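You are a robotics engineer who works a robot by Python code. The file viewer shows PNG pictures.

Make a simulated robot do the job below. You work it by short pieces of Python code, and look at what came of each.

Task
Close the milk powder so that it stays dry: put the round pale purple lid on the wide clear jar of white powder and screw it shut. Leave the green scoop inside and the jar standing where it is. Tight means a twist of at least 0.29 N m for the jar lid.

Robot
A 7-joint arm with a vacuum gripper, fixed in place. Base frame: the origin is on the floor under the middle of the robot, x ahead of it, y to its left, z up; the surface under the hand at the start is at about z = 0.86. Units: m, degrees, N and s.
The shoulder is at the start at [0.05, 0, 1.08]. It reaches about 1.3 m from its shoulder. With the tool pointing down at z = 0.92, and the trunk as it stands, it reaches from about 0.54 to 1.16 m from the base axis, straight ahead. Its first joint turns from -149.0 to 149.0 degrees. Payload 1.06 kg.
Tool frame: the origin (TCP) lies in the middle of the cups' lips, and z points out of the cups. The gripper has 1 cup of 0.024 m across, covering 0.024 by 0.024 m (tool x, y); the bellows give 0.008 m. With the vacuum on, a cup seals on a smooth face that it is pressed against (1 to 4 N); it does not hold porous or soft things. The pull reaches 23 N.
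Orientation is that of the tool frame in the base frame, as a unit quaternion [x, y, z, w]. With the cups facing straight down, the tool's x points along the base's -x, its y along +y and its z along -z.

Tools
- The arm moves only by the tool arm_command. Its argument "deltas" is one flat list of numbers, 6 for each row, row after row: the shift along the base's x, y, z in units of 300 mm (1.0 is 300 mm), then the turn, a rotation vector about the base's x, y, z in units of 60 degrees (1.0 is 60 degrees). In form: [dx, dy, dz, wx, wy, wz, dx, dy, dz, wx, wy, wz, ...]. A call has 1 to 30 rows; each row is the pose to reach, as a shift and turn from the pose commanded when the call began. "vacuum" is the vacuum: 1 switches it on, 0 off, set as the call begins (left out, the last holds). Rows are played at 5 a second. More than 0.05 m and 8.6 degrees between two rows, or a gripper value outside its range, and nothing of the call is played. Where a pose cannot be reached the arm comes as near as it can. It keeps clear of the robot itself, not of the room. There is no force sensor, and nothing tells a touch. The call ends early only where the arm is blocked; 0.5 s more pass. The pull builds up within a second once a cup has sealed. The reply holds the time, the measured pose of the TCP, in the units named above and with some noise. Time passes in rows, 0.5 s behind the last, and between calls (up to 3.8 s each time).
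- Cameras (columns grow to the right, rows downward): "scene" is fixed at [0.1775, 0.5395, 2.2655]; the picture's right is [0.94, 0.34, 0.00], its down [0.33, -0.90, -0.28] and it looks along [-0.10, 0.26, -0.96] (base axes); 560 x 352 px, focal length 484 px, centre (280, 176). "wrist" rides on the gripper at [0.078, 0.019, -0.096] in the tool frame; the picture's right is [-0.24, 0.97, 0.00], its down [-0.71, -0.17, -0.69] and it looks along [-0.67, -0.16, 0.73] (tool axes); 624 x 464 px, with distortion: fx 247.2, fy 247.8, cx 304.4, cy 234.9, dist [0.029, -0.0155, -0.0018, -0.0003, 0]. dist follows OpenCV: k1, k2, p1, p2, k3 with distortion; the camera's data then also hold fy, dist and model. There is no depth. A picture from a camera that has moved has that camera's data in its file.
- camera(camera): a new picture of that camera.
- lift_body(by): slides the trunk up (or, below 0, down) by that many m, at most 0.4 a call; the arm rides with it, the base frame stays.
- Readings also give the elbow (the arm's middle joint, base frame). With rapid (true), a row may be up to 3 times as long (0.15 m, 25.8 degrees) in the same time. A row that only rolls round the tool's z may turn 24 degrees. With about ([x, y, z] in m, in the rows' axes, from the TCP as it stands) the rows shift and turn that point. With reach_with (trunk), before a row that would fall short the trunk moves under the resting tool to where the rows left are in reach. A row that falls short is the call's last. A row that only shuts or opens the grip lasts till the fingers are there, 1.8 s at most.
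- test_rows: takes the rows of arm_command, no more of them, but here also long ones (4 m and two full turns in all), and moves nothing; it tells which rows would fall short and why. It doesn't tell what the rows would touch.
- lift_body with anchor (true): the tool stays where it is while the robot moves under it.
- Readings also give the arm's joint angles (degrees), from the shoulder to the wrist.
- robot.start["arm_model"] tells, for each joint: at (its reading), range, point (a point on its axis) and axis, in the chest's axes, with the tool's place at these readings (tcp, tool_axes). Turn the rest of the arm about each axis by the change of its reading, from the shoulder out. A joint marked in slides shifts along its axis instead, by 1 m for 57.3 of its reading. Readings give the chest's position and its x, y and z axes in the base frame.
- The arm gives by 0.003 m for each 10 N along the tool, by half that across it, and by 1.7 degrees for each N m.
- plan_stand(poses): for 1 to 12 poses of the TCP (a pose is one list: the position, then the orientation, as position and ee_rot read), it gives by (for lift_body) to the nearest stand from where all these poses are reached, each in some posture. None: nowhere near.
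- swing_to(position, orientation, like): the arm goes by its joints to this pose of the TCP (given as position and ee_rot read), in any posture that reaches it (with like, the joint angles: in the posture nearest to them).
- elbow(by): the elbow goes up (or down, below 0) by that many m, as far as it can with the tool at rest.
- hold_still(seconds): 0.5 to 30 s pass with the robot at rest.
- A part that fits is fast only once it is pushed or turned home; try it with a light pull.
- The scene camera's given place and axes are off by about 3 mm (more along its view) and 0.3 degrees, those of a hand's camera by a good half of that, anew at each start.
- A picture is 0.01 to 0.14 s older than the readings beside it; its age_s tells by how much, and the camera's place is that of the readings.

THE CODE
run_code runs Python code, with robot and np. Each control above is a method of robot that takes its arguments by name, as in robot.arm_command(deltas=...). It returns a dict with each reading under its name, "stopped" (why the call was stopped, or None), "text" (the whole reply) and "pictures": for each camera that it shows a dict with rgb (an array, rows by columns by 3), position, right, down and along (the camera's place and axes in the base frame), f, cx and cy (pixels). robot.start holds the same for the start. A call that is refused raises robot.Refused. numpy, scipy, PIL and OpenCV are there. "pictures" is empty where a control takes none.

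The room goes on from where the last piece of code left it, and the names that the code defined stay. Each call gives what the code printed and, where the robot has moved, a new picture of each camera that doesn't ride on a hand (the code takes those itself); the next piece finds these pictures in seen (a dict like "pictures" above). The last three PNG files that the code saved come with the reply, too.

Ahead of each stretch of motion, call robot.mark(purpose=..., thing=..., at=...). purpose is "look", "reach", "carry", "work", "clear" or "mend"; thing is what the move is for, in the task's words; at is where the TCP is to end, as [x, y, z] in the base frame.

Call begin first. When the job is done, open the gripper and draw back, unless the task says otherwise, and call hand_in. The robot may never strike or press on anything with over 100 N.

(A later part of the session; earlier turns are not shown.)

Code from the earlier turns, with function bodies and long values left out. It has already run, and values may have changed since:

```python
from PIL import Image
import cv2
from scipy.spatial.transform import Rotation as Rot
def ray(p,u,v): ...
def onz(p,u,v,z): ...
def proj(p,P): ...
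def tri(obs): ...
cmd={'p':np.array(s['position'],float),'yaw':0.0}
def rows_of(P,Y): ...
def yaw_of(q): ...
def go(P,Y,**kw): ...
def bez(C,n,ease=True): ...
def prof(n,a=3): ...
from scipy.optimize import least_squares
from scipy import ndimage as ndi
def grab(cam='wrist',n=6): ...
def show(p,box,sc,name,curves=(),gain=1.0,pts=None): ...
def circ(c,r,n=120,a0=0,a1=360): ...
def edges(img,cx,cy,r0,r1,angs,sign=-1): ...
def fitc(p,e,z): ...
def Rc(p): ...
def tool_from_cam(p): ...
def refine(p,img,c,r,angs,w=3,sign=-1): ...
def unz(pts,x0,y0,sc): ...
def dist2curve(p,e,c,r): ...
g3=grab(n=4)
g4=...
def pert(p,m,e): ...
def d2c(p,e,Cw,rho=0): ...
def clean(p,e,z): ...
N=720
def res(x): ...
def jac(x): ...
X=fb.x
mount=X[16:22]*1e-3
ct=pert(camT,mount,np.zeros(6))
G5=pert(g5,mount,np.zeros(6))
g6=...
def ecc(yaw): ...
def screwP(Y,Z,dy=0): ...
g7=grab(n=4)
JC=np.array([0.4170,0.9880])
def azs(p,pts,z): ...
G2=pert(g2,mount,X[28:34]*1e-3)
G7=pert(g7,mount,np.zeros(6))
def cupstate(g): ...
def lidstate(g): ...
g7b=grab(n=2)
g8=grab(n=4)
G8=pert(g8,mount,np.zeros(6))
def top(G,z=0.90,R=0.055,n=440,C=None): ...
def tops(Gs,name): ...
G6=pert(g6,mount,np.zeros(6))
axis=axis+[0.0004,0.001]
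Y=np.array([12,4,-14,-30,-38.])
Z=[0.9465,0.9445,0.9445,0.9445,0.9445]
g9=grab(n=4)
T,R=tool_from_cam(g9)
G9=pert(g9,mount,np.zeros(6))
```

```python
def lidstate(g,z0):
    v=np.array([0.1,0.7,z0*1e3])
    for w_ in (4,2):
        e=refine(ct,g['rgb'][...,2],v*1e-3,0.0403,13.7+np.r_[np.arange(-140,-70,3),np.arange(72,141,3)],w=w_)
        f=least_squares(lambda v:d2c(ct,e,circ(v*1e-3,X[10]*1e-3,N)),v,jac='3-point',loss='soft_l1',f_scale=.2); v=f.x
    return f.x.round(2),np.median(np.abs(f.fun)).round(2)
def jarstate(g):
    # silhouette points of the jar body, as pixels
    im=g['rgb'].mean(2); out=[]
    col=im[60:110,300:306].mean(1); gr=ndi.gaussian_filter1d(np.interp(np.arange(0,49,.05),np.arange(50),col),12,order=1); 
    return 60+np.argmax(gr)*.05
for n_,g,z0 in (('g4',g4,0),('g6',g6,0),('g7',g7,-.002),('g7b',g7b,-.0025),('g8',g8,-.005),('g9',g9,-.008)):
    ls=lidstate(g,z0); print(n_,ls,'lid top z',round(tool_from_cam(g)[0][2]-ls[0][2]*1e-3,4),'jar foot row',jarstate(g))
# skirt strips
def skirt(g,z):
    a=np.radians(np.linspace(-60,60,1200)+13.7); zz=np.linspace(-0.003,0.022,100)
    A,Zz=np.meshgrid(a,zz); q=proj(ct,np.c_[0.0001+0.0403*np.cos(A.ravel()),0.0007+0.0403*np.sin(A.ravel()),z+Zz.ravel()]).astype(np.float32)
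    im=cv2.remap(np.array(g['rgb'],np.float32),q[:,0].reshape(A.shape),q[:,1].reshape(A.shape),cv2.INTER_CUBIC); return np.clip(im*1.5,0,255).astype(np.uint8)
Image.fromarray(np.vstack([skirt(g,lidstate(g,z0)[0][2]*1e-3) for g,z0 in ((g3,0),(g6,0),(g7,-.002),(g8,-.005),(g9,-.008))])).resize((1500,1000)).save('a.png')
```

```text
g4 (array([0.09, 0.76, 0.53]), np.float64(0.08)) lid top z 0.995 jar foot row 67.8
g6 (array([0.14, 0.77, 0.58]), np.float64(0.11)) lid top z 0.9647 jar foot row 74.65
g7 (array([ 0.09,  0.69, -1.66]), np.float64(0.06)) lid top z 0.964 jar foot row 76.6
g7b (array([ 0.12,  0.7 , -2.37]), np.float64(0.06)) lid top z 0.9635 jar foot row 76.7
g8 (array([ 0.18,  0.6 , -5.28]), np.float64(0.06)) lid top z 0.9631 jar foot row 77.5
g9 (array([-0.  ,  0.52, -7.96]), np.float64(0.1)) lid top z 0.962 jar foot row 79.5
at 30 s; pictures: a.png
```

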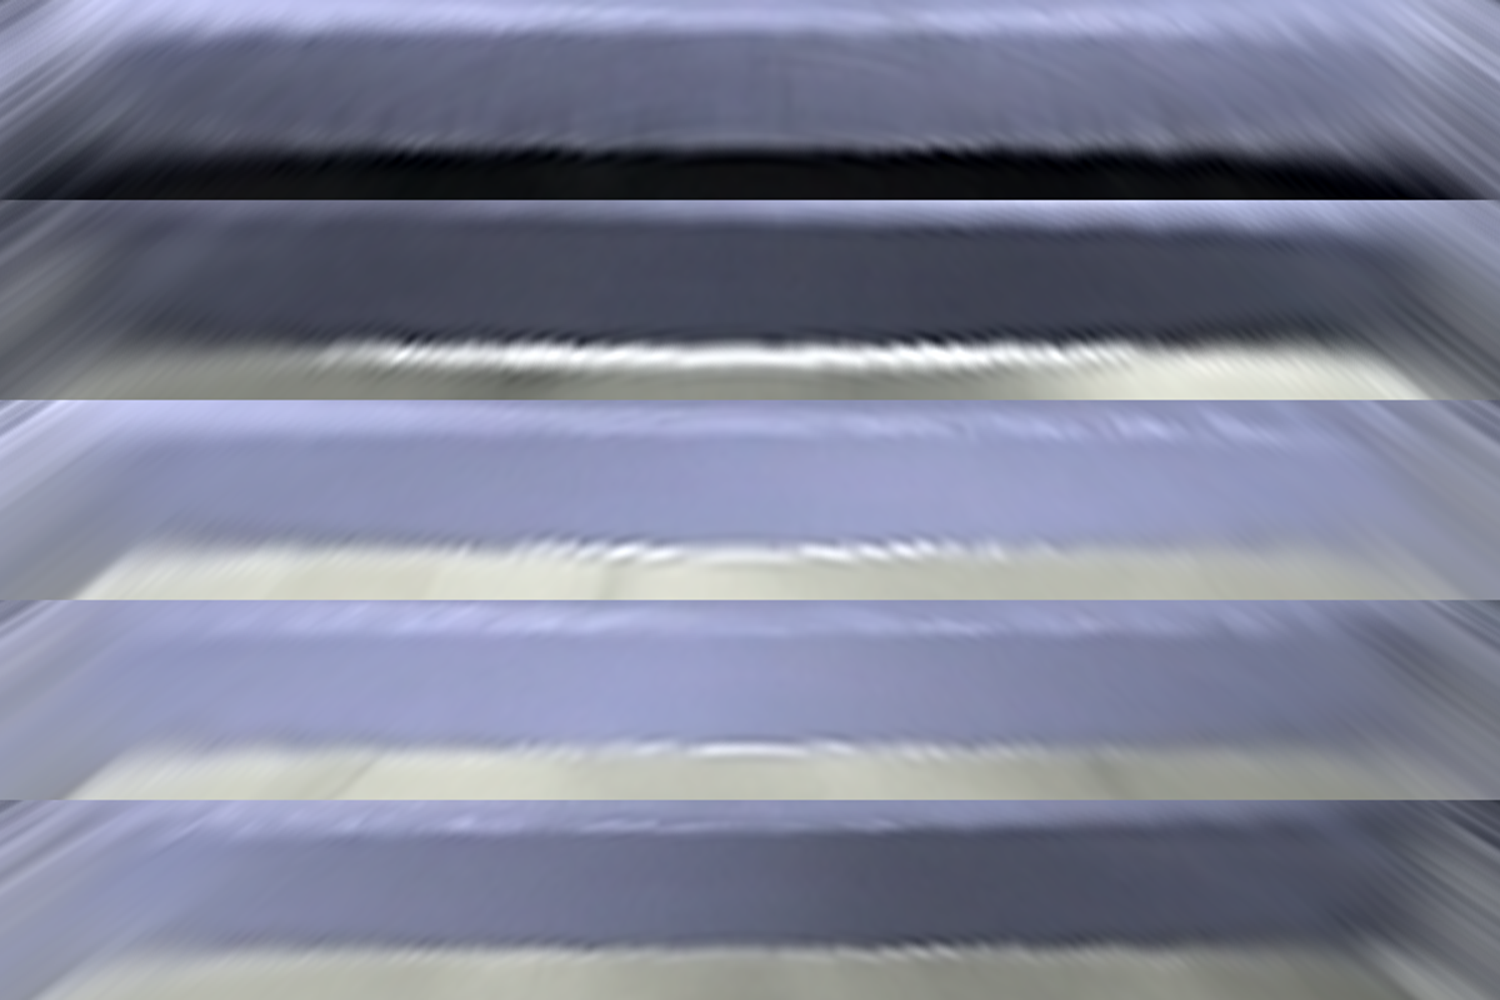

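```python
axis=axis+[0.0005,0.0003]
Y=np.array([-44,-58,-72,-86,-98.]); Z=[0.9425]*5
r=go(screwP(Y,Z),Y)
g10=grab(n=4); T,R=tool_from_cam(g10); print(T,np.degrees(np.arctan2(-R[1,0],-R[0,0]))); print(lidstate(g10,-.008),jarstate(g10))
G10=pert(g10,mount,np.zeros(6))
show(g10,(195,55,415,290),5,'a.png',gain=1.4)
tops([G6,G8,G9,G10],'b.png')
```

```text
time: 35.8
position: [0.4138, 0.9872, 0.9533]
ee_rot: [0.755, 0.655, 0.0, -0.001]
joint angles: [-69.7, 93.5, 16.5, 16.5, 0.0, -93.5, 167.8]
elbow: [0.3804, 0.8964, 1.1406]
joints allow a turn about the tool's z of: [0.0, -340.0]
trunk travel left (down, up): [-0.575, 0.135]
chest position: [-0.0014, -0.0015, 1.0808]
chest axes: [[1.0, 0.0002, 0.0009], [-0.0002, 1.0, 0.0019], [-0.0009, -0.0019, 1.0]]
stopped: None  cmd {'p': array([0.4158572 , 0.99031721, 0.9425    ]), 'yaw': -98.0} yaw meas -98.11353249879603
cam pos std [4.33012702e-05 4.33012702e-05 0.00000000e+00] mean [0.445025 1.061925 1.0501  ] ['stopped', 'text', 'taken', 'pictures']
[0.41535999 0.98774198 0.95377665] -98.18765885357645
(array([-0.39,  0.51, -7.92]), np.float64(0.07)) 80.6
at 36 s; pictures: scene, a.png, b.png
```

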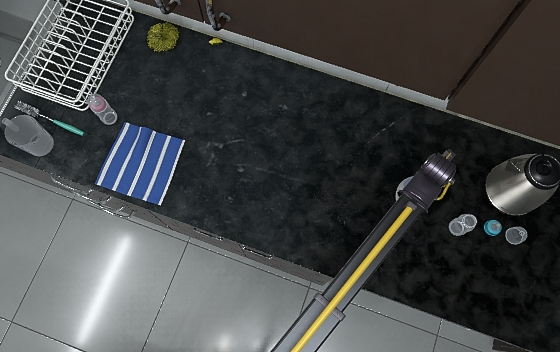

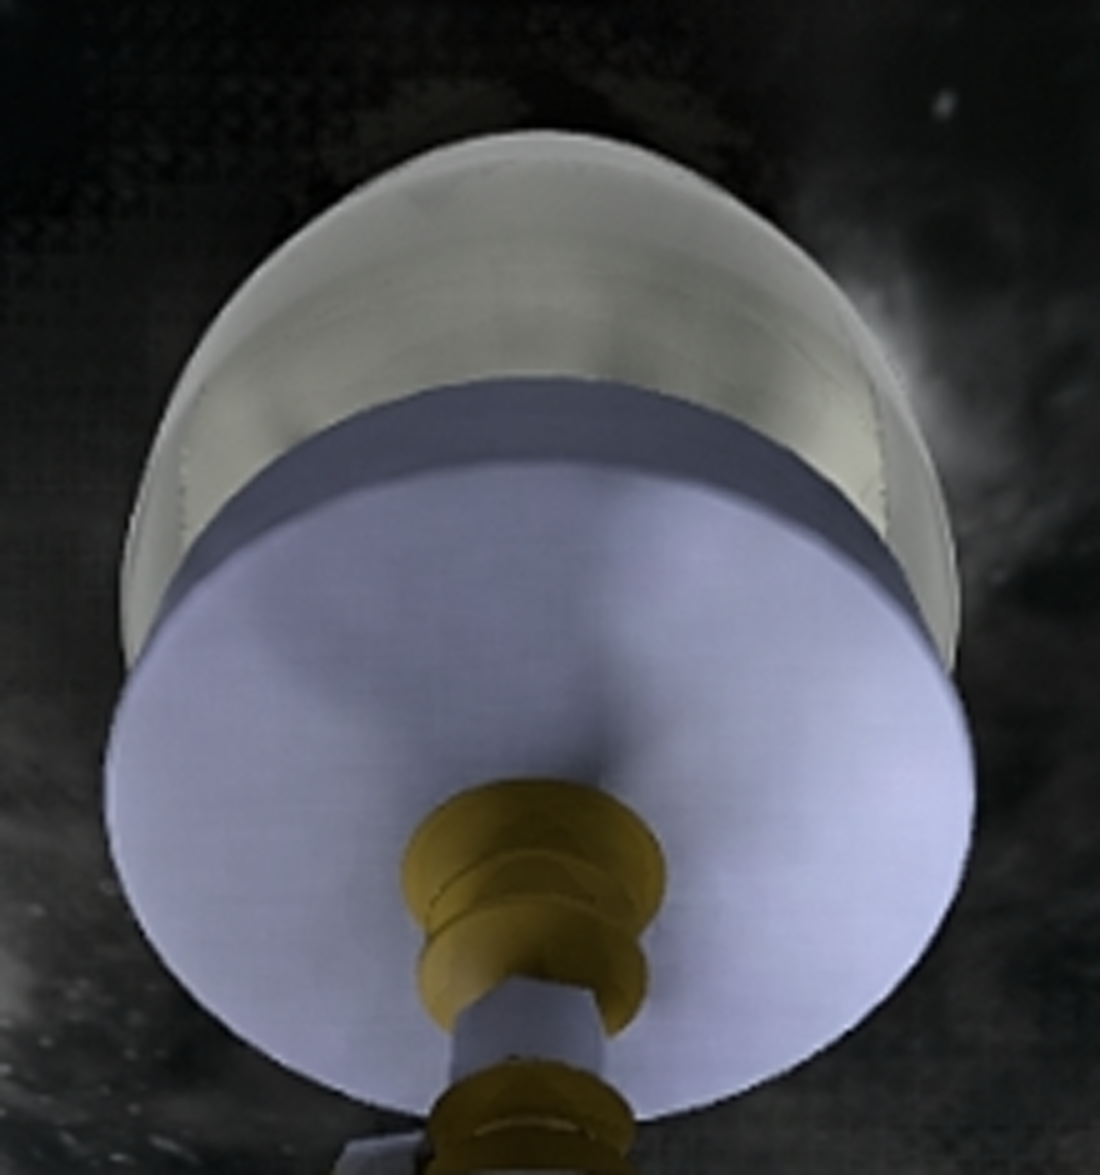

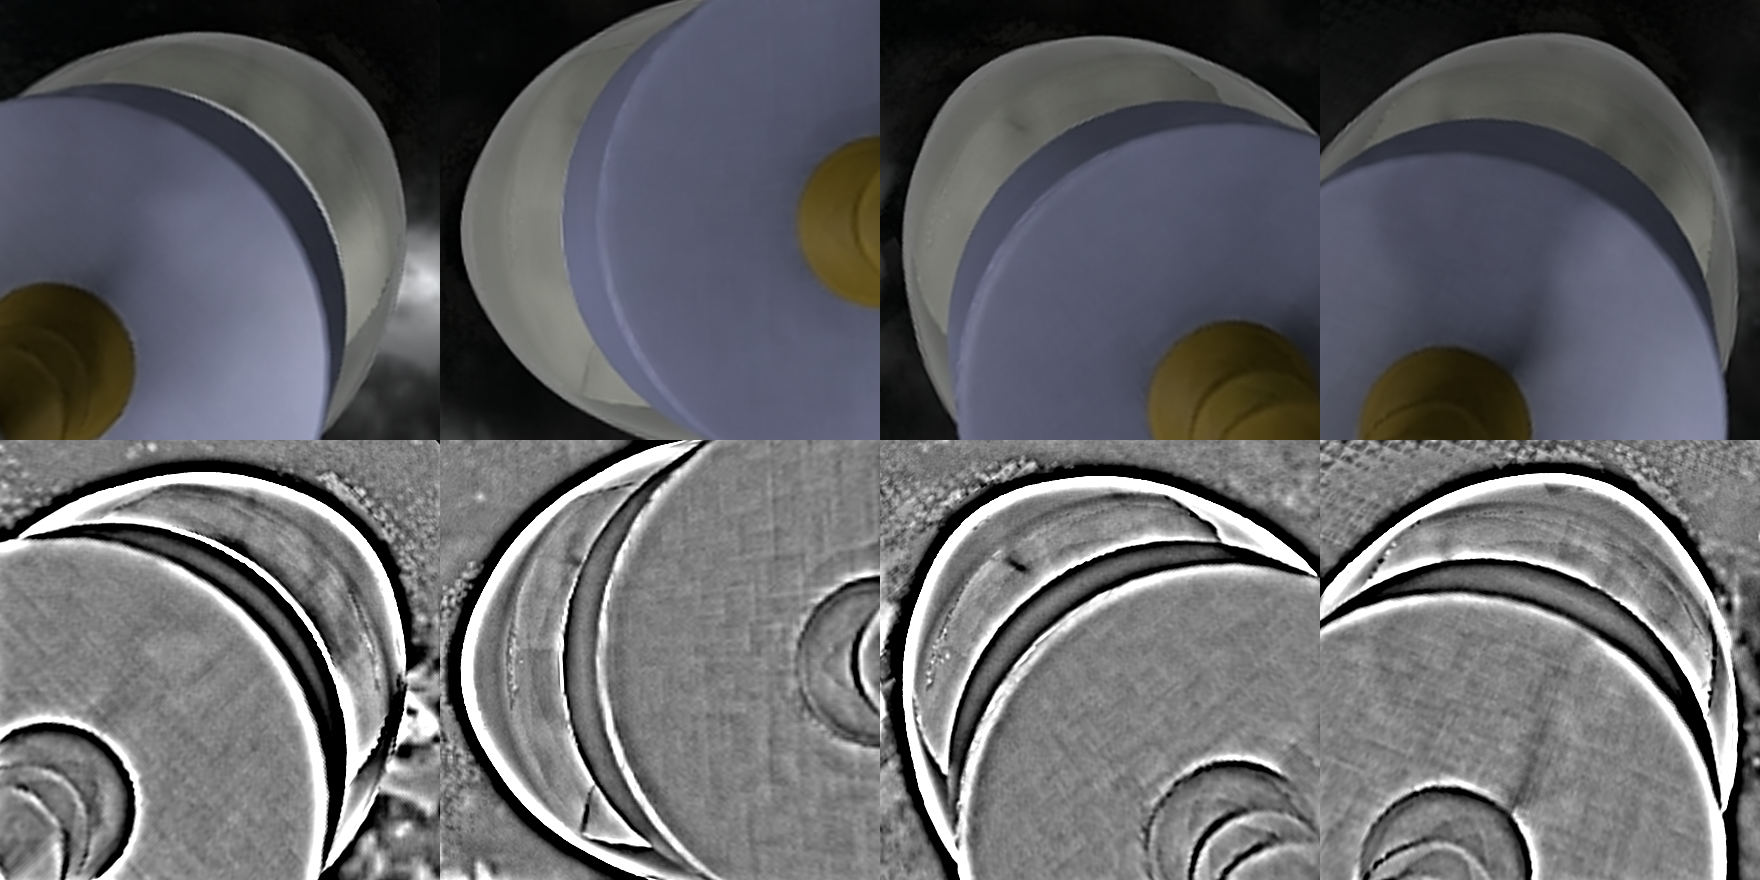

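```python
robot.mark(purpose='mend',thing='wide clear jar of white powder',at=[0.415,0.988,0.9545])
axis=np.array([0.4150,0.9886])
Y=np.array([-98,-98,-98,-90,-76,-63,-56.]); Z=[0.948,0.953,0.9548,0.9548,0.9548,0.9548,0.9548]
Pp=screwP(Y,Z); Pp[0][:2]=list(0.5*(np.array(Pp[0][:2])+cmd['p'][:2]))
r=go(Pp,Y)
g11=grab(n=4); T,R=tool_from_cam(g11); print(T,np.degrees(np.arctan2(-R[1,0],-R[0,0]))); print(lidstate(g11,-.007),jarstate(g11))
G11=pert(g11,mount,np.zeros(6))
show(g11,(195,55,415,290),5,'a.png',gain=1.4)
tops([G8,G9,G10,G11],'b.png')
```

```text
time: 37.9
position: [0.4138, 0.9877, 0.9553]
ee_rot: [0.469, 0.883, 0.002, 0.0]
joint angles: [-69.8, 93.7, 16.4, 16.4, 0.0, -93.5, 125.7]
elbow: [0.378, 0.8927, 1.1417]
joints allow a turn about the tool's z of: [40.0, -290.0]
trunk travel left (down, up): [-0.575, 0.135]
chest position: [0.0002, 0.0002, 1.0807]
chest axes: [[1.0, 0.0, 0.0001], [0.0, 1.0, 0.0002], [-0.0001, -0.0002, 1.0]]
stopped: None  cmd {'p': array([0.41427726, 0.98841706, 0.9548    ]), 'yaw': -56.0} yaw meas -55.94926988622153
cam pos std [0. 0. 0.] mean [0.3865 1.0623 1.0519] ['stopped', 'text', 'taken', 'pictures']
[0.41446843 0.98745661 0.95558571] -55.941793625198954
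(array([-0.24,  0.5 , -6.59]), np.float64(0.06)) 79.5
at 38 s; pictures: scene, a.png, b.png
```

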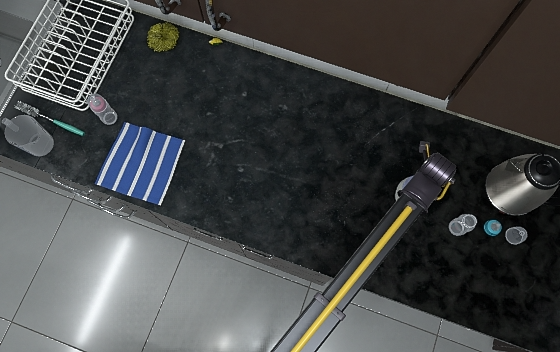

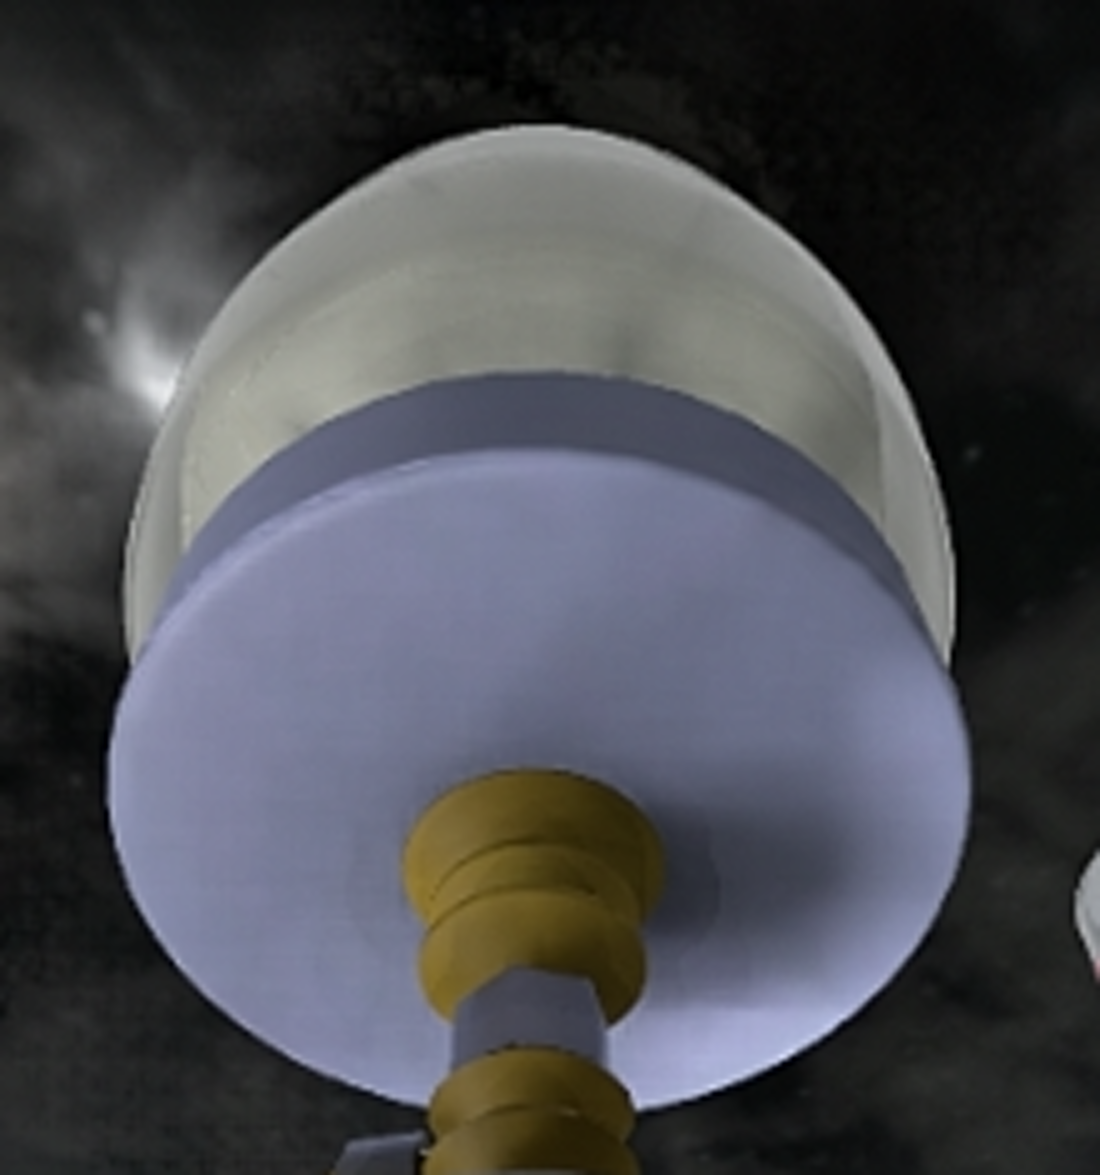

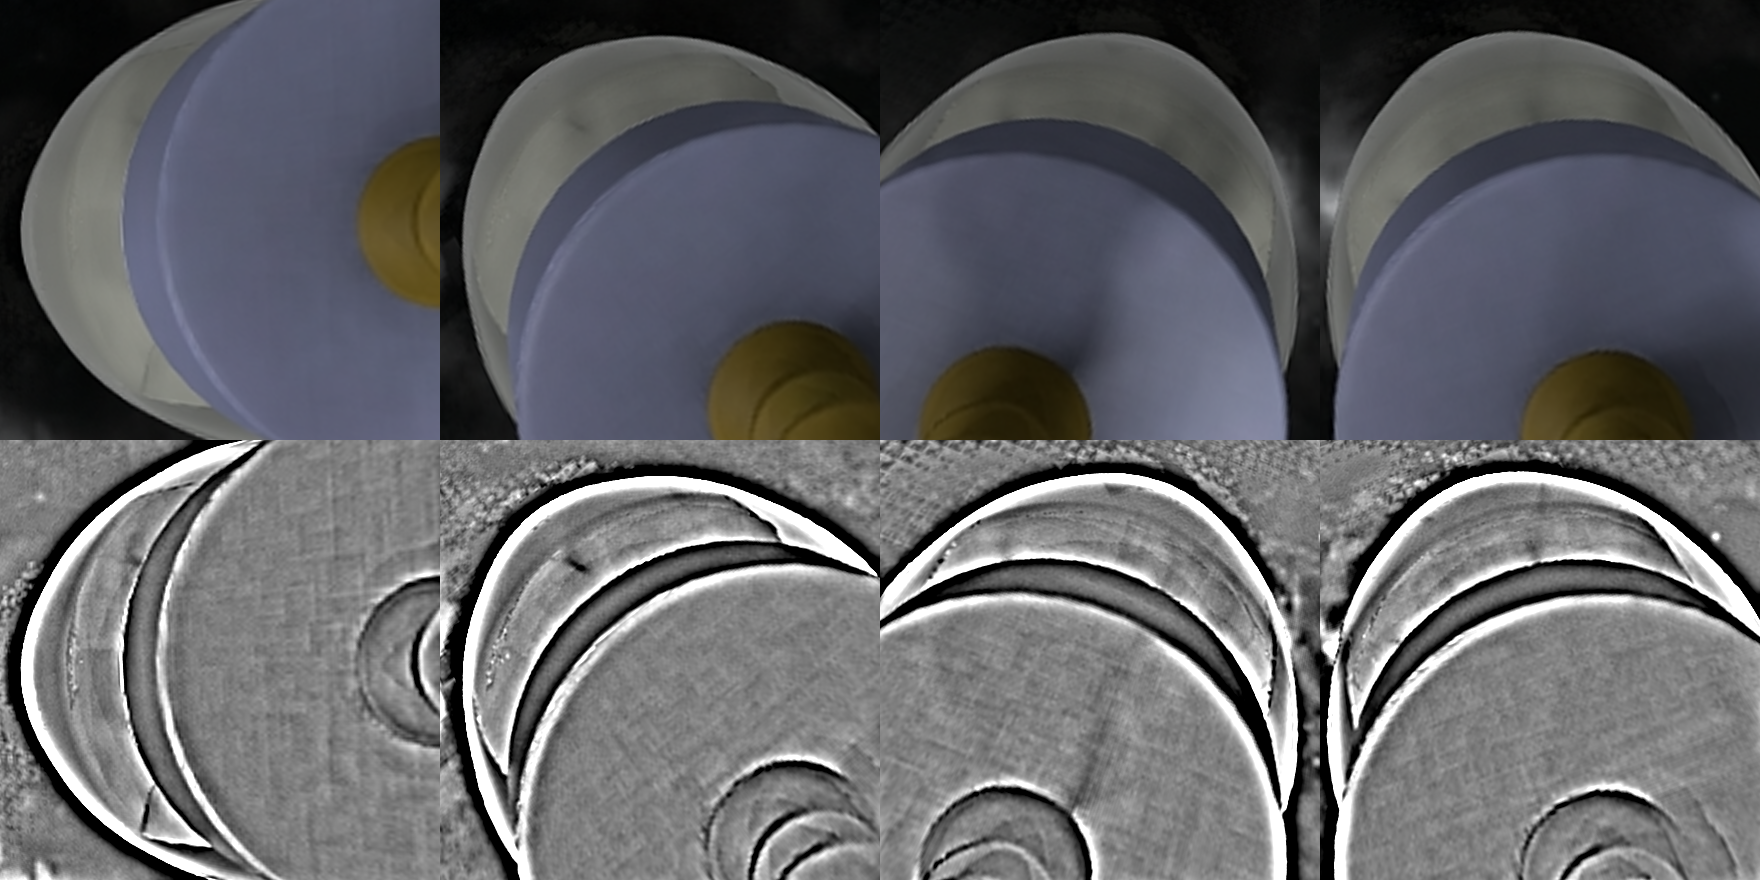

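```python
robot.mark(purpose='reach',thing='round pale purple lid',at=[0.4145,0.988,0.962])
xy=[0.4145,0.9884]
Z=[0.956,0.958,0.960,0.963,0.968,0.970]+[0.970]*9+[0.968,0.966]
Y=[-56,-56,-56,-56,-56,-48]+list(-48+23*np.arange(1,10))+[167,172]
r=go([[*xy,z] for z in Z],Y,vacuum=0)
g12=grab(n=4); T,R=tool_from_cam(g12); print(T,np.degrees(np.arctan2(-R[1,0],-R[0,0]))); print(lidstate(g12,.004),cupstate(g12),jarstate(g12))
G12=pert(g12,mount,np.zeros(6))
show(g12,(195,55,415,290),5,'a.png',gain=1.4)
tops([G6,G7,G11,G12],'b.png')
```

```text
time: 42.1
position: [0.4134, 0.9862, 0.9639]
ee_rot: [0.998, -0.07, 0.0, 0.001]
joint angles: [-69.8, 94.3, 16.5, 16.5, 0.0, -94.4, -102.2]
elbow: [0.3792, 0.8945, 1.1536]
joints allow a turn about the tool's z of: [270.0, -70.0]
trunk travel left (down, up): [-0.575, 0.135]
chest position: [0.0003, 0.0007, 1.0806]
chest axes: [[1.0, 0.0, 0.0], [0.0, 1.0, -0.0003], [0.0, 0.0003, 1.0]]
stopped: None  cmd {'p': array([0.4145, 0.9884, 0.966 ]), 'yaw': 172.0} yaw meas 171.9756656809688
cam pos std [4.33012702e-05 8.29156198e-05 0.00000000e+00] mean [0.489125 0.956975 1.0615  ] ['stopped', 'text', 'taken', 'pictures']
[0.41478704 0.98631504 0.96519728] 171.9610448325846
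(array([-0.95, -2.06,  3.94]), np.float64(0.05)) [-0.25 -0.04 -0.25] 78.15
at 42 s; pictures: scene, a.png, b.png
```

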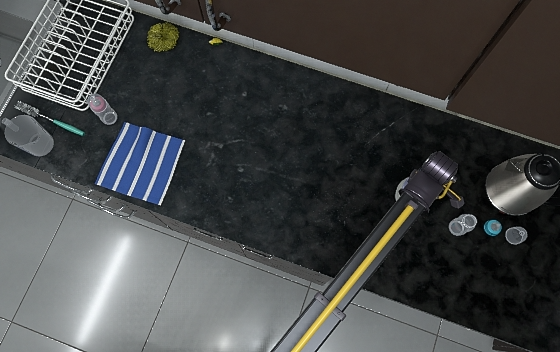

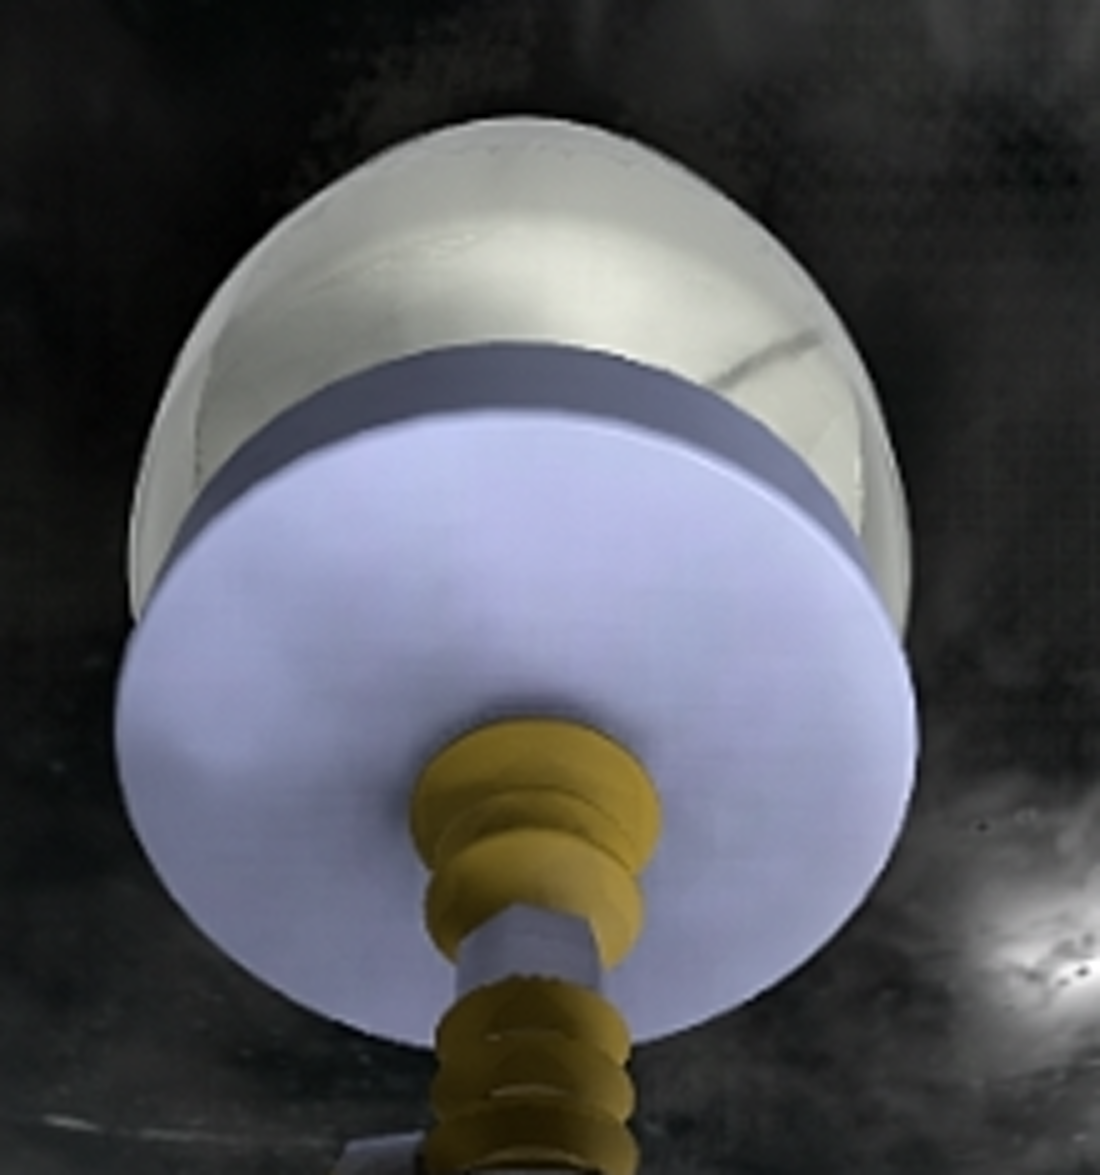

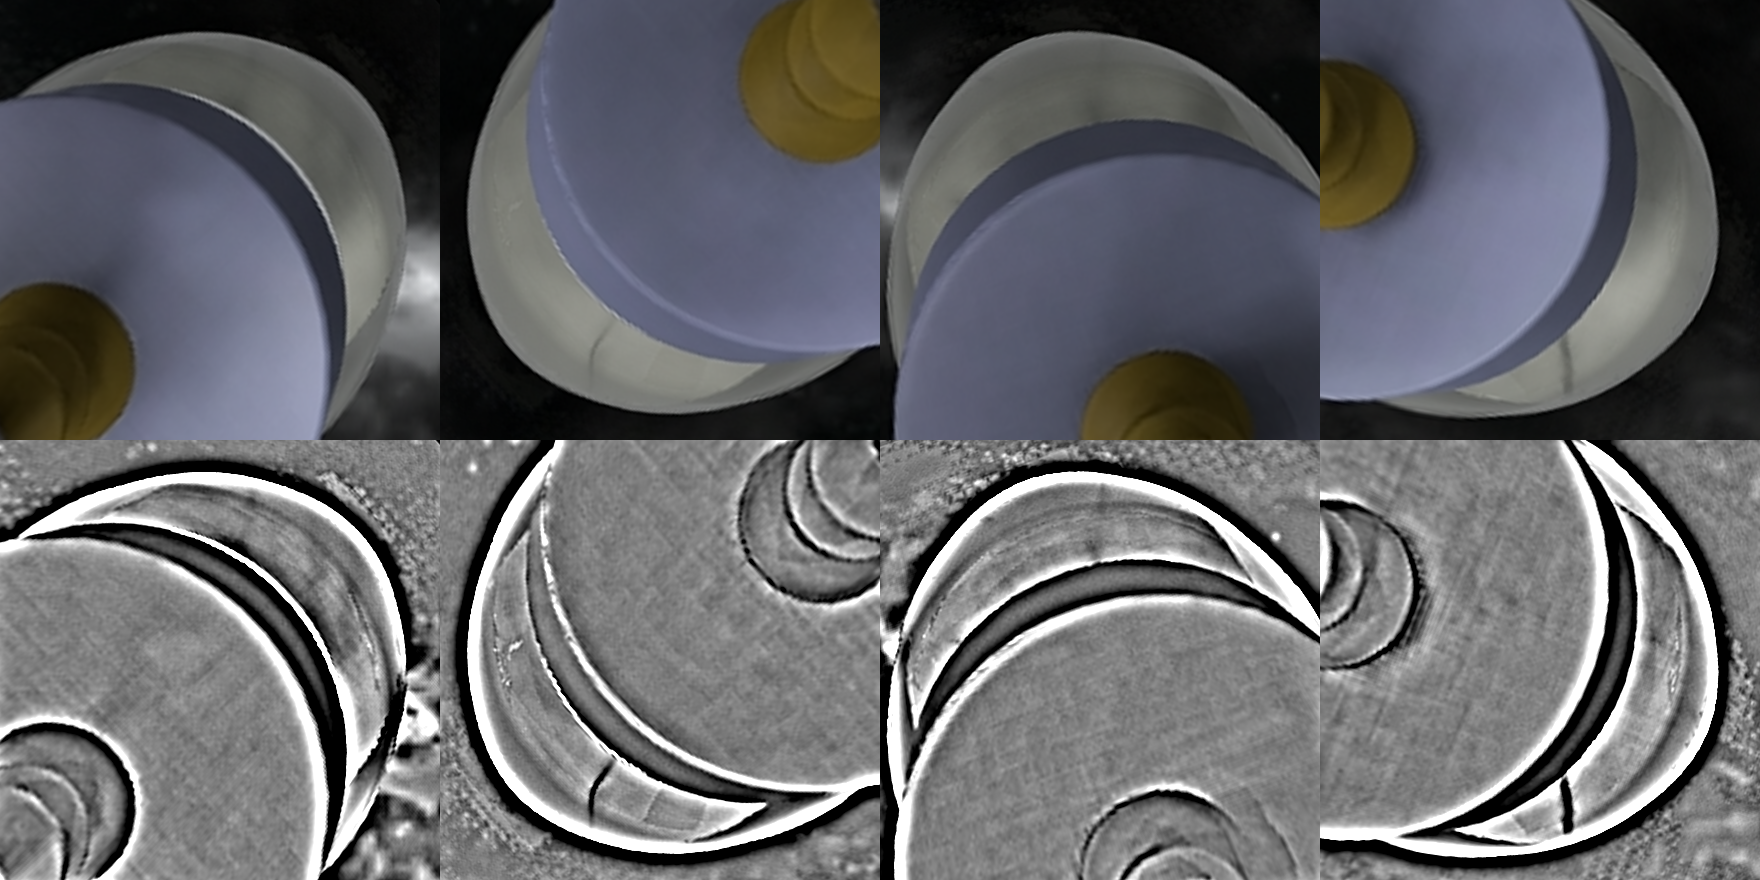

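```python
def seam(g,lo,hi):
    G=pert(g,mount,np.zeros(6)); ls=lidstate(g,zl[0])[0]
    Rw=Rc(G)@Rc(ct).T; Tw=G['position']-Rw@ct['position']; C=Tw+Rw@(ls*1e-3)
    a=np.radians(np.arange(lo-12,hi+12,.25)); rr=np.linspace(.034,.041,12); A,RR=np.meshgrid(a,rr)
    q=proj(G,np.c_[C[0]+RR.ravel()*np.cos(A.ravel()),C[1]+RR.ravel()*np.sin(A.ravel()),np.full(A.size,C[2]-0.0615)])
    v=ndi.map_coordinates(g['rgb'][...,1],[q[:,1],q[:,0]],order=1).reshape(A.shape).mean(0)
    hp=ndi.gaussian_filter1d(v,3)-ndi.median_filter(v,49); hp[:48]=0; hp[-48:]=0; i=hp.argmin()
    return round(float(np.degrees(a[i])),1),round(float(hp[i]),1),ls
zl=[-.002]; print('g7',seam(g7,225,270)); zl=[.004]; print('g12',seam(g12,275,300))
Rt=lambda yaw: Rot.from_euler('z',yaw,degrees=True).as_matrix()@np.diag([-1,1,-1.])
xy=cmd['p'][:2]+(Rt(172)@np.array([0,-0.0021,0]))[:2]
r=go([[*xy,0.9635],[*xy,0.958],[*xy,0.953]],[172]*3)
g13=grab(n=2); zl=[-.007]; s13=seam(g13,275,300); print(s13)
h=s13[2][:2]*1e-3
axis=cmd['p'][:2]+ecc(172)
robot.mark(purpose='work',thing='round pale purple lid',at=[0.414,0.989,0.953])
ax0=axis.copy(); comp=np.array([0.0012,0.0018])
Y=np.array([172,172,172,172,166,154,142.]); Z=[0.950,0.946,0.943,0.941,0.941,0.941,0.941]; fr=[.25,.6,.85,1,1,1,1]
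r=go([[*(ax0+comp*f_-ecc(y)),z] for y,z,f_ in zip(Y,Z,fr)],Y,vacuum=1)
axis=ax0+comp
g14=grab(n=3); zl=[-.008]; print(seam(g14,250,300)); T,R=tool_from_cam(g14); print(T,np.degrees(np.arctan2(-R[1,0],-R[0,0])))
show(g14,(195,55,415,290),5,'a.png',gain=1.3)
```

```text
g7 (243.8, -10.5, array([ 0.09,  0.69, -1.66]))
g12 (285.0, -23.7, array([-0.95, -2.06,  3.94]))
time: 47.2
position: [0.4146, 0.9893, 0.9556]
ee_rot: [0.997, -0.071, -0.001, 0.001]
joint angles: [-69.8, 93.7, 16.5, 16.5, 0.0, -93.8, -102.0]
elbow: [0.3817, 0.8954, 1.1426]
joints allow a turn about the tool's z of: [270.0, -70.0]
trunk travel left (down, up): [-0.575, 0.135]
chest position: [0.0001, 0.0001, 1.0807]
chest axes: [[1.0, -0.0002, 0.0002], [0.0002, 1.0, 0.0003], [-0.0002, -0.0003, 1.0]]
stopped: None  cmd {'p': array([0.41479226, 0.99047956, 0.953     ]), 'yaw': 172.0} yaw meas 171.85315747129582
cam pos std [0. 0. 0.] mean [0.4896 0.9594 1.0515] ['stopped', 'text', 'taken', 'pictures']
(285.0, -23.1, array([-1.01, -0.16, -5.41]))
time: 49.1
position: [0.4137, 0.9896, 0.9538]
ee_rot: [0.947, -0.322, 0.002, -0.003]
joint angles: [-69.8, 93.5, 16.5, 16.5, -0.1, -93.2, -72.6]
elbow: [0.3828, 0.8958, 1.1386]
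joints allow a turn about the tool's z of: [240.0, -100.0]
trunk travel left (down, up): [-0.575, 0.135]
chest position: [-0.0009, -0.0016, 1.0802]
chest axes: [[1.0, 0.0001, 0.001], [-0.0001, 1.0, 0.0023], [-0.001, -0.0023, 1.0]]
stopped: None  cmd {'p': array([0.41571175, 0.99183067, 0.941     ]), 'yaw': 142.0} yaw meas 142.44139401752423
cam pos std [0. 0. 0.] mean [0.4653 0.9263 1.0487] ['stopped', 'text', 'taken', 'pictures']
(284.8, -19.2, array([-0.92,  0.17, -8.03]))
[0.41584552 0.98945293 0.95265314] 142.2873541243792
at 49 s; pictures: scene, a.png
```

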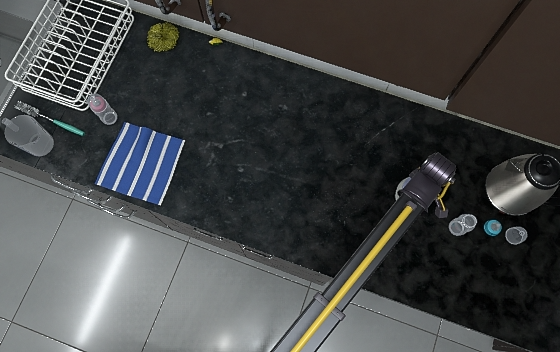

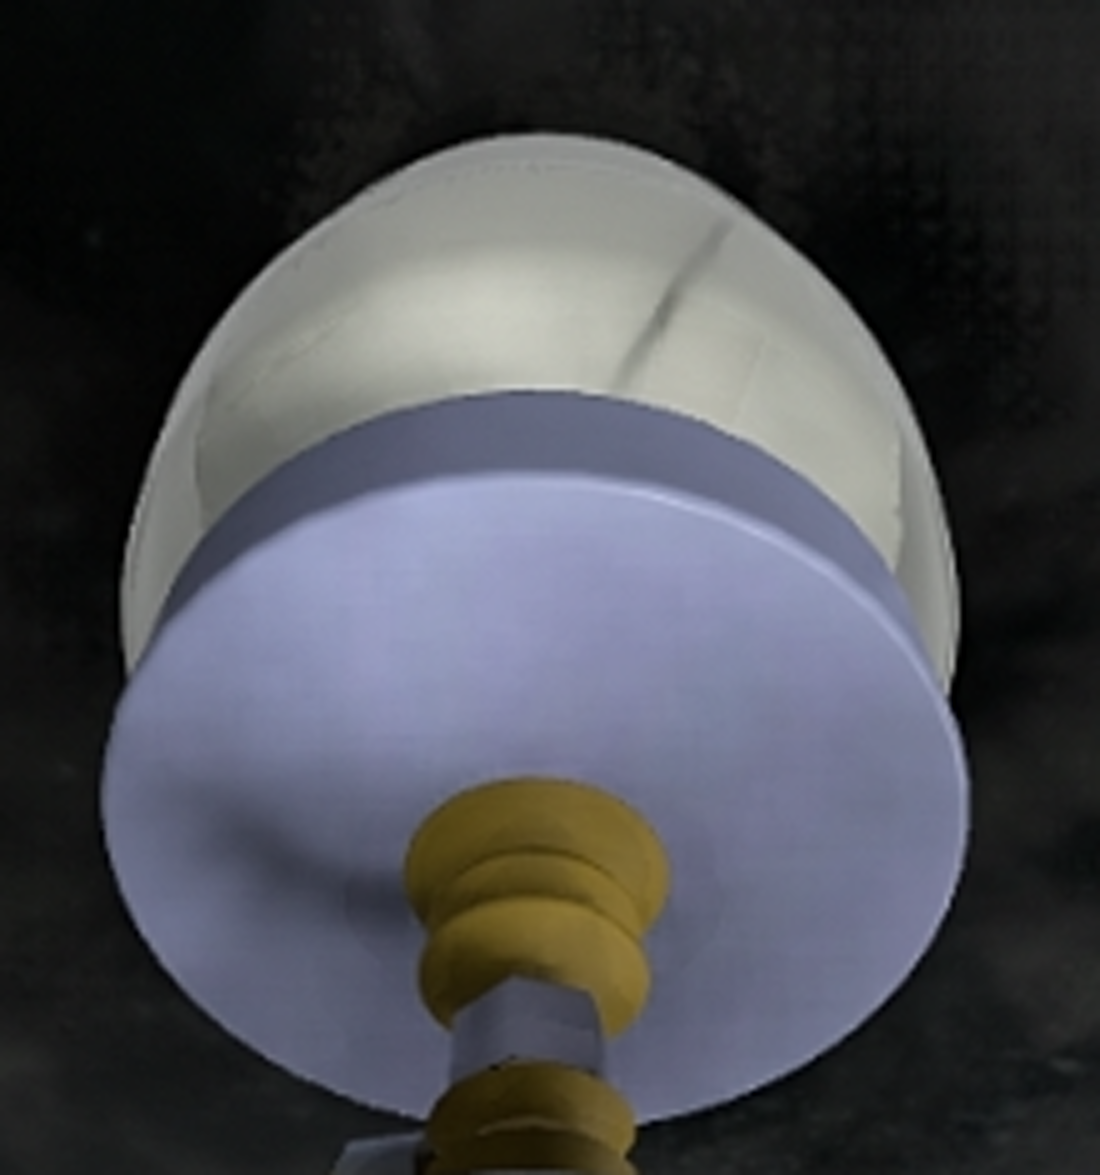

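```python
def cupstate(g,z0):
    im=g['rgb'][...,0]-g['rgb'][...,2]; v=np.array([-.3,0,z0])
    for w_ in (3,2):
        e=refine(ct,im,v*1e-3,X[11]*1e-3,13.7+np.arange(-100,101,4),w=w_)
        f=least_squares(lambda u:d2c(ct,e,circ(np.r_[u,z0]*1e-3,X[11]*1e-3,N)),v[:2],jac='3-point',loss='soft_l1',f_scale=.2); v=np.r_[f.x,z0]
    return v
def rel(g,z0):
    l=lidstate(g,z0)[0]; c=cupstate(g,l[2]-0.9); return l,c.round(2),(l-c)[:2].round(2)
for n_,g,z0 in (('g3',g3,0),('g4',g4,0),('g6',g6,0),('g7',g7,-.002),('g8',g8,-.005),('g9',g9,-.008),('g10',g10,-.008),('g11',g11,-.007),('g13',g13,-.006),('g14',g14,-.008)):
    print(n_,*rel(g,z0),jarstate(g))
```

```text
g3 [0.2  0.78 0.5 ] [-0.44 -0.1  -0.4 ] [0.64 0.88] 96.45
g4 [0.09 0.76 0.53] [-0.61 -0.13 -0.37] [0.7  0.89] 67.8
g6 [0.14 0.77 0.58] [-0.64 -0.14 -0.32] [0.78 0.91] 74.65
g7 [ 0.09  0.69 -1.66] [-0.44 -0.09 -2.56] [0.53 0.78] 76.6
g8 [ 0.18  0.6  -5.28] [-0.48 -0.12 -6.18] [0.66 0.72] 77.5
g9 [-0.    0.52 -7.96] [-0.45 -0.16 -8.86] [0.45 0.68] 79.5
g10 [-0.39  0.51 -7.92] [-0.56 -0.18 -8.82] [0.17 0.69] 80.6
g11 [-0.24  0.5  -6.59] [-0.58 -0.19 -7.49] [0.34 0.69] 79.5
g13 [-1.01 -0.16 -5.42] [-0.55  0.   -6.32] [-0.46 -0.16] 80.6
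g14 [-0.92  0.17 -8.03] [-0.47  0.09 -8.93] [-0.45  0.08] 81.35
at 49 s; pictures: none, as the robot has not moved
```

```python
# jar profile from the side view g2 (left silhouette) 
sil2=unz([(660,95),(620,118),(560,185),(480,275),(400,355),(330,432),(270,510),(225,590),(190,660),(173,720),(178,780),(197,830)],30,260,6)
Jc=X[:2]*1e-3
prof_=[]
for u_,v_ in sil2:
    d=ray(G2,u_,v_); o=G2['position']; t=((Jc-o[:2])@d[:2])/(d[:2]@d[:2]); Pq=o+t*d
    prof_.append((Pq[2],np.hypot(*(Pq[:2]-Jc))))
print(np.round(prof_,4))
def sil_pts(g):
    im=g['rgb'].mean(2); im=np.sqrt(im); out=[]
    for a in np.radians(np.r_[np.arange(178,363,3)]):
        t=np.arange(60,110,.1); cx_,cy_=303,172
        v=ndi.map_coordinates(im,[cy_+t*np.sin(a),cx_+t*np.cos(a)],order=1)
        gr=ndi.gaussian_filter1d(v,6,order=1); i=gr.argmin(); 
        # half-level in linear intensity
        v=v*v; lo=np.median(v[i+15:i+30]) if i+30<len(t) else v[-1]; hi=v[max(i-20,0):i].max(); k=i-20+np.argmax(v[i-20:i+20]<(hi+lo)/2) if i>20 else i
        k2=i-12+np.argmin(ndi.gaussian_filter1d(v,6,order=1)[i-12:i+12]) if i>12 else i
        out.append((cx_+t[k2]*np.cos(a),cy_+t[k2]*np.sin(a)))
    return np.array(out)
pics={'g6':(g6,0),'g7':(g7,-.002),'g7b':(g7b,-.0025),'g8':(g8,-.005),'g9':(g9,-.008),'g10':(g10,-.008),'g11':(g11,-.007),'g12':(g12,.004),'g13':(g13,-.006),'g14':(g14,-.008)}
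def rz(g):
    # rays of the silhouette in the tool frame
    return np.array([ray(ct,u_,v_) for u_,v_ in sil_pts(g)])
RZ={k:rz(g) for k,(g,_) in pics.items()}; LS={k:lidstate(g,z)[0] for k,(g,z) in pics.items()}
from scipy.interpolate import CubicSpline
kn=np.array([22,26,30,36,45,60,80,100.]); zs=np.linspace(22,100,157)
def gap(D,c,rk):
    o=ct['position']*1e3; rs=CubicSpline(kn,rk)(zs)
    t=(c[2]+zs[None]-o[2])/D[:,2:3]
    return (np.hypot(o[0]+t*D[:,0:1]-c[0],o[1]+t*D[:,1:2]-c[1])-rs[None]).min(1)
keys=list(pics)
def rs_(x):
    rk=x[:8]; o=[]
    for i,k in enumerate(keys):
        c=LS[k]+x[8+3*i:11+3*i]; o.append(gap(RZ[k],c,rk))
    o.append((rk-np.array([39,42,44,45,45,44.7,44.3,43]))*0.3); o.append([x[8+3*keys.index('g10')+2]*10])
    o.append(x[8::3]*1.0); o.append(x[9::3]*1.0)
    return np.concatenate(o)
fs=least_squares(rs_,np.r_[39,42,44,45,45,44.7,44.3,43,np.zeros(3*len(keys))],loss='soft_l1',f_scale=.15,jac='3-point')
print(fs.x[:8].round(1),np.median(np.abs(fs.fun)))
for i,k in enumerate(keys): print(k,LS[k],fs.x[8+3*i:11+3*i].round(2))
show(g14,(195,55,415,200),6,'a.png',gain=1.3,pts=sil_pts(g14))
```

```text
[[0.8557 0.0367]
 [0.8611 0.0393]
 [0.8723 0.041 ]
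 [0.8859 0.043 ]
 [0.8971 0.0454]
 [0.9065 0.0469]
 [0.915  0.0476]
 [0.9227 0.047 ]
 [0.9289 0.0462]
 [0.9338 0.0447]
 [0.9381 0.0417]
 [0.9415 0.0382]]
[39.  42.  45.8 46.7 47.7 47.  44.1 40.2] 0.05143963499430271
g6 [0.14 0.77 0.58] [ 0.01 -0.25  5.01]
g7 [ 0.09  0.69 -1.66] [-0.07 -0.02  2.43]
g7b [ 0.12  0.7  -2.37] [-0.1  -0.04  2.59]
g8 [ 0.18  0.6  -5.28] [ 0.13 -0.03  2.12]
g9 [-0.    0.52 -7.96] [ 0.07 -0.12  1.22]
g10 [-0.39  0.51 -7.92] [0.06 0.   0.  ]
g11 [-0.24  0.5  -6.59] [0.11 0.01 0.58]
g12 [-0.95 -2.06  3.94] [ 0.08 -0.07  0.59]
g13 [-1.01 -0.16 -5.42] [0.1  0.   0.83]
g14 [-0.92  0.17 -8.03] [0.16 0.29 0.44]
at 49 s; pictures: a.png
```

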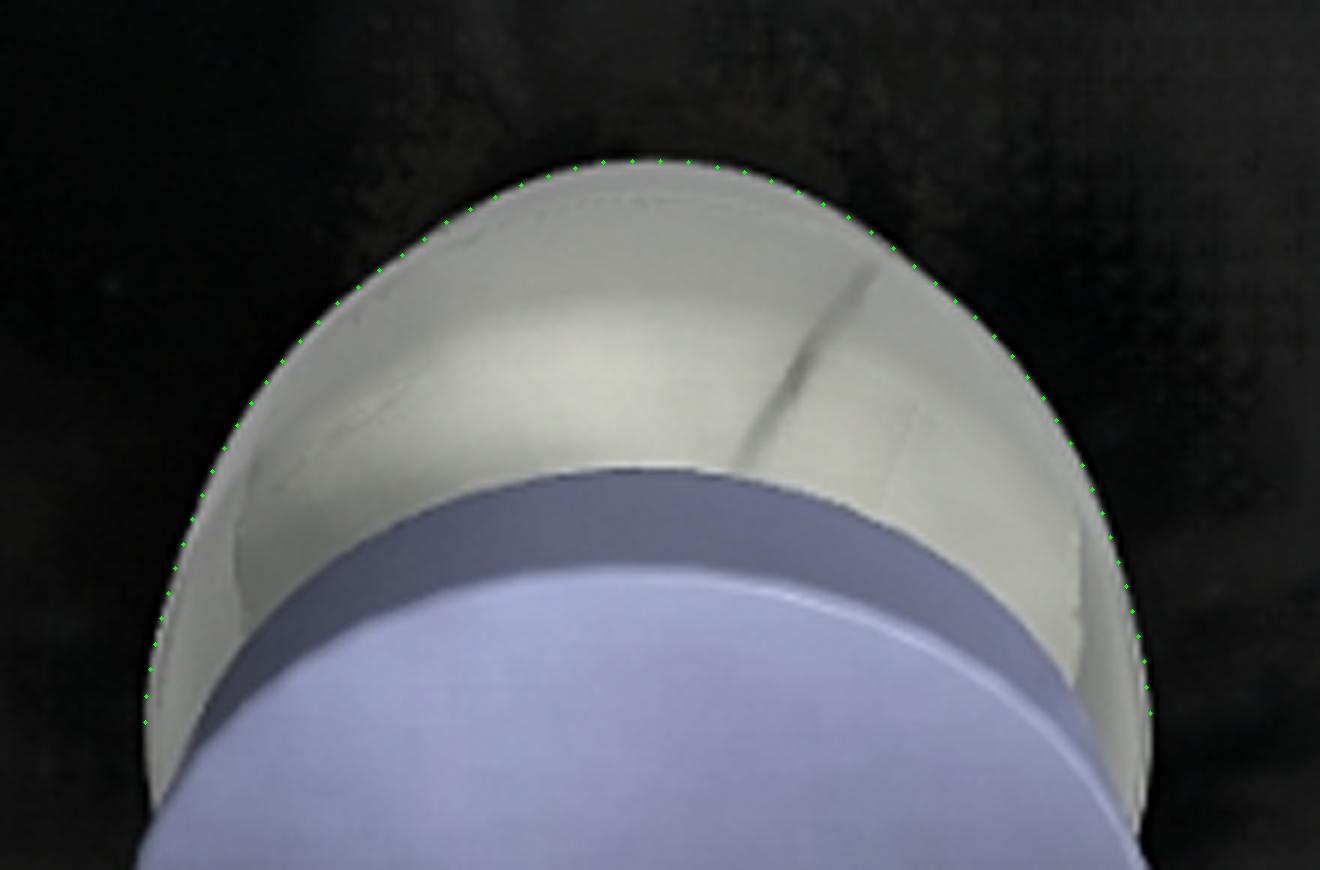

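```python
def height(g,z0=-.008):
    l=lidstate(g,z0)[0]; D=rz(g)
    f=least_squares(lambda d:np.r_[gap(D,l+d,fs.x[:8]),d[:2]],np.zeros(3),loss='soft_l1',f_scale=.15,jac='3-point'); return f.x.round(2)
steps=[]
def turn(d,z):
    y0=cmd['yaw']; Y=y0-d*np.array([.3,.7,1.]); r=go(screwP(Y,[z]*3),Y)
    g=grab(n=3); T,R=tool_from_cam(g); ja=r['joint angles']
    lag=-(ja[0]+ja[6])-cmd['yaw']; lag2=(np.degrees(np.arctan2(-R[1,0],-R[0,0]))-cmd['yaw']+180)%360-180
    sm=seam(g,max(250,cmd['yaw']+166-70),min(300,cmd['yaw']+166+68)); steps.append((cmd['yaw'],g,r))
    print('LAG',round(lag,2),round(lag2,2),'seam',sm,'height',height(g)); print()
    return lag,sm,g
zl=[-.008]
for z in (0.9406,0.9402):
    lag,sm,g=turn(30,z)
    if lag>0.55 or abs(sm[0]-284.8)>3: break
show(g,(195,55,415,290),5,'a.png',gain=1.3)
```

```text
time: 54.1
position: [0.4142, 0.989, 0.9534]
ee_rot: [0.832, -0.554, 0.0, -0.003]
joint angles: [-69.8, 93.5, 16.6, 16.6, -0.1, -93.2, -43.0]
elbow: [0.3812, 0.8962, 1.1373]
joints allow a turn about the tool's z of: [210.0, -130.0]
trunk travel left (down, up): [-0.575, 0.135]
chest position: [-0.0007, -0.0013, 1.0802]
chest axes: [[1.0, 0.0, 0.0009], [0.0, 1.0, 0.002], [-0.0009, -0.002, 1.0]]
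stopped: None  cmd {'p': array([0.41524436, 0.99158218, 0.9406    ]), 'yaw': 112.0} yaw meas 112.68393244488152
cam pos std [4.71404521e-05 0.00000000e+00 4.71404521e-05] mean [0.42763333 0.9101     1.04756667] ['stopped', 'text', 'taken', 'pictures']
LAG 0.8 0.71 seam (273.0, -11.5, array([-0.88,  0.06, -8.04])) height [0.13 0.12 0.37]
at 54 s; pictures: scene, a.png
```

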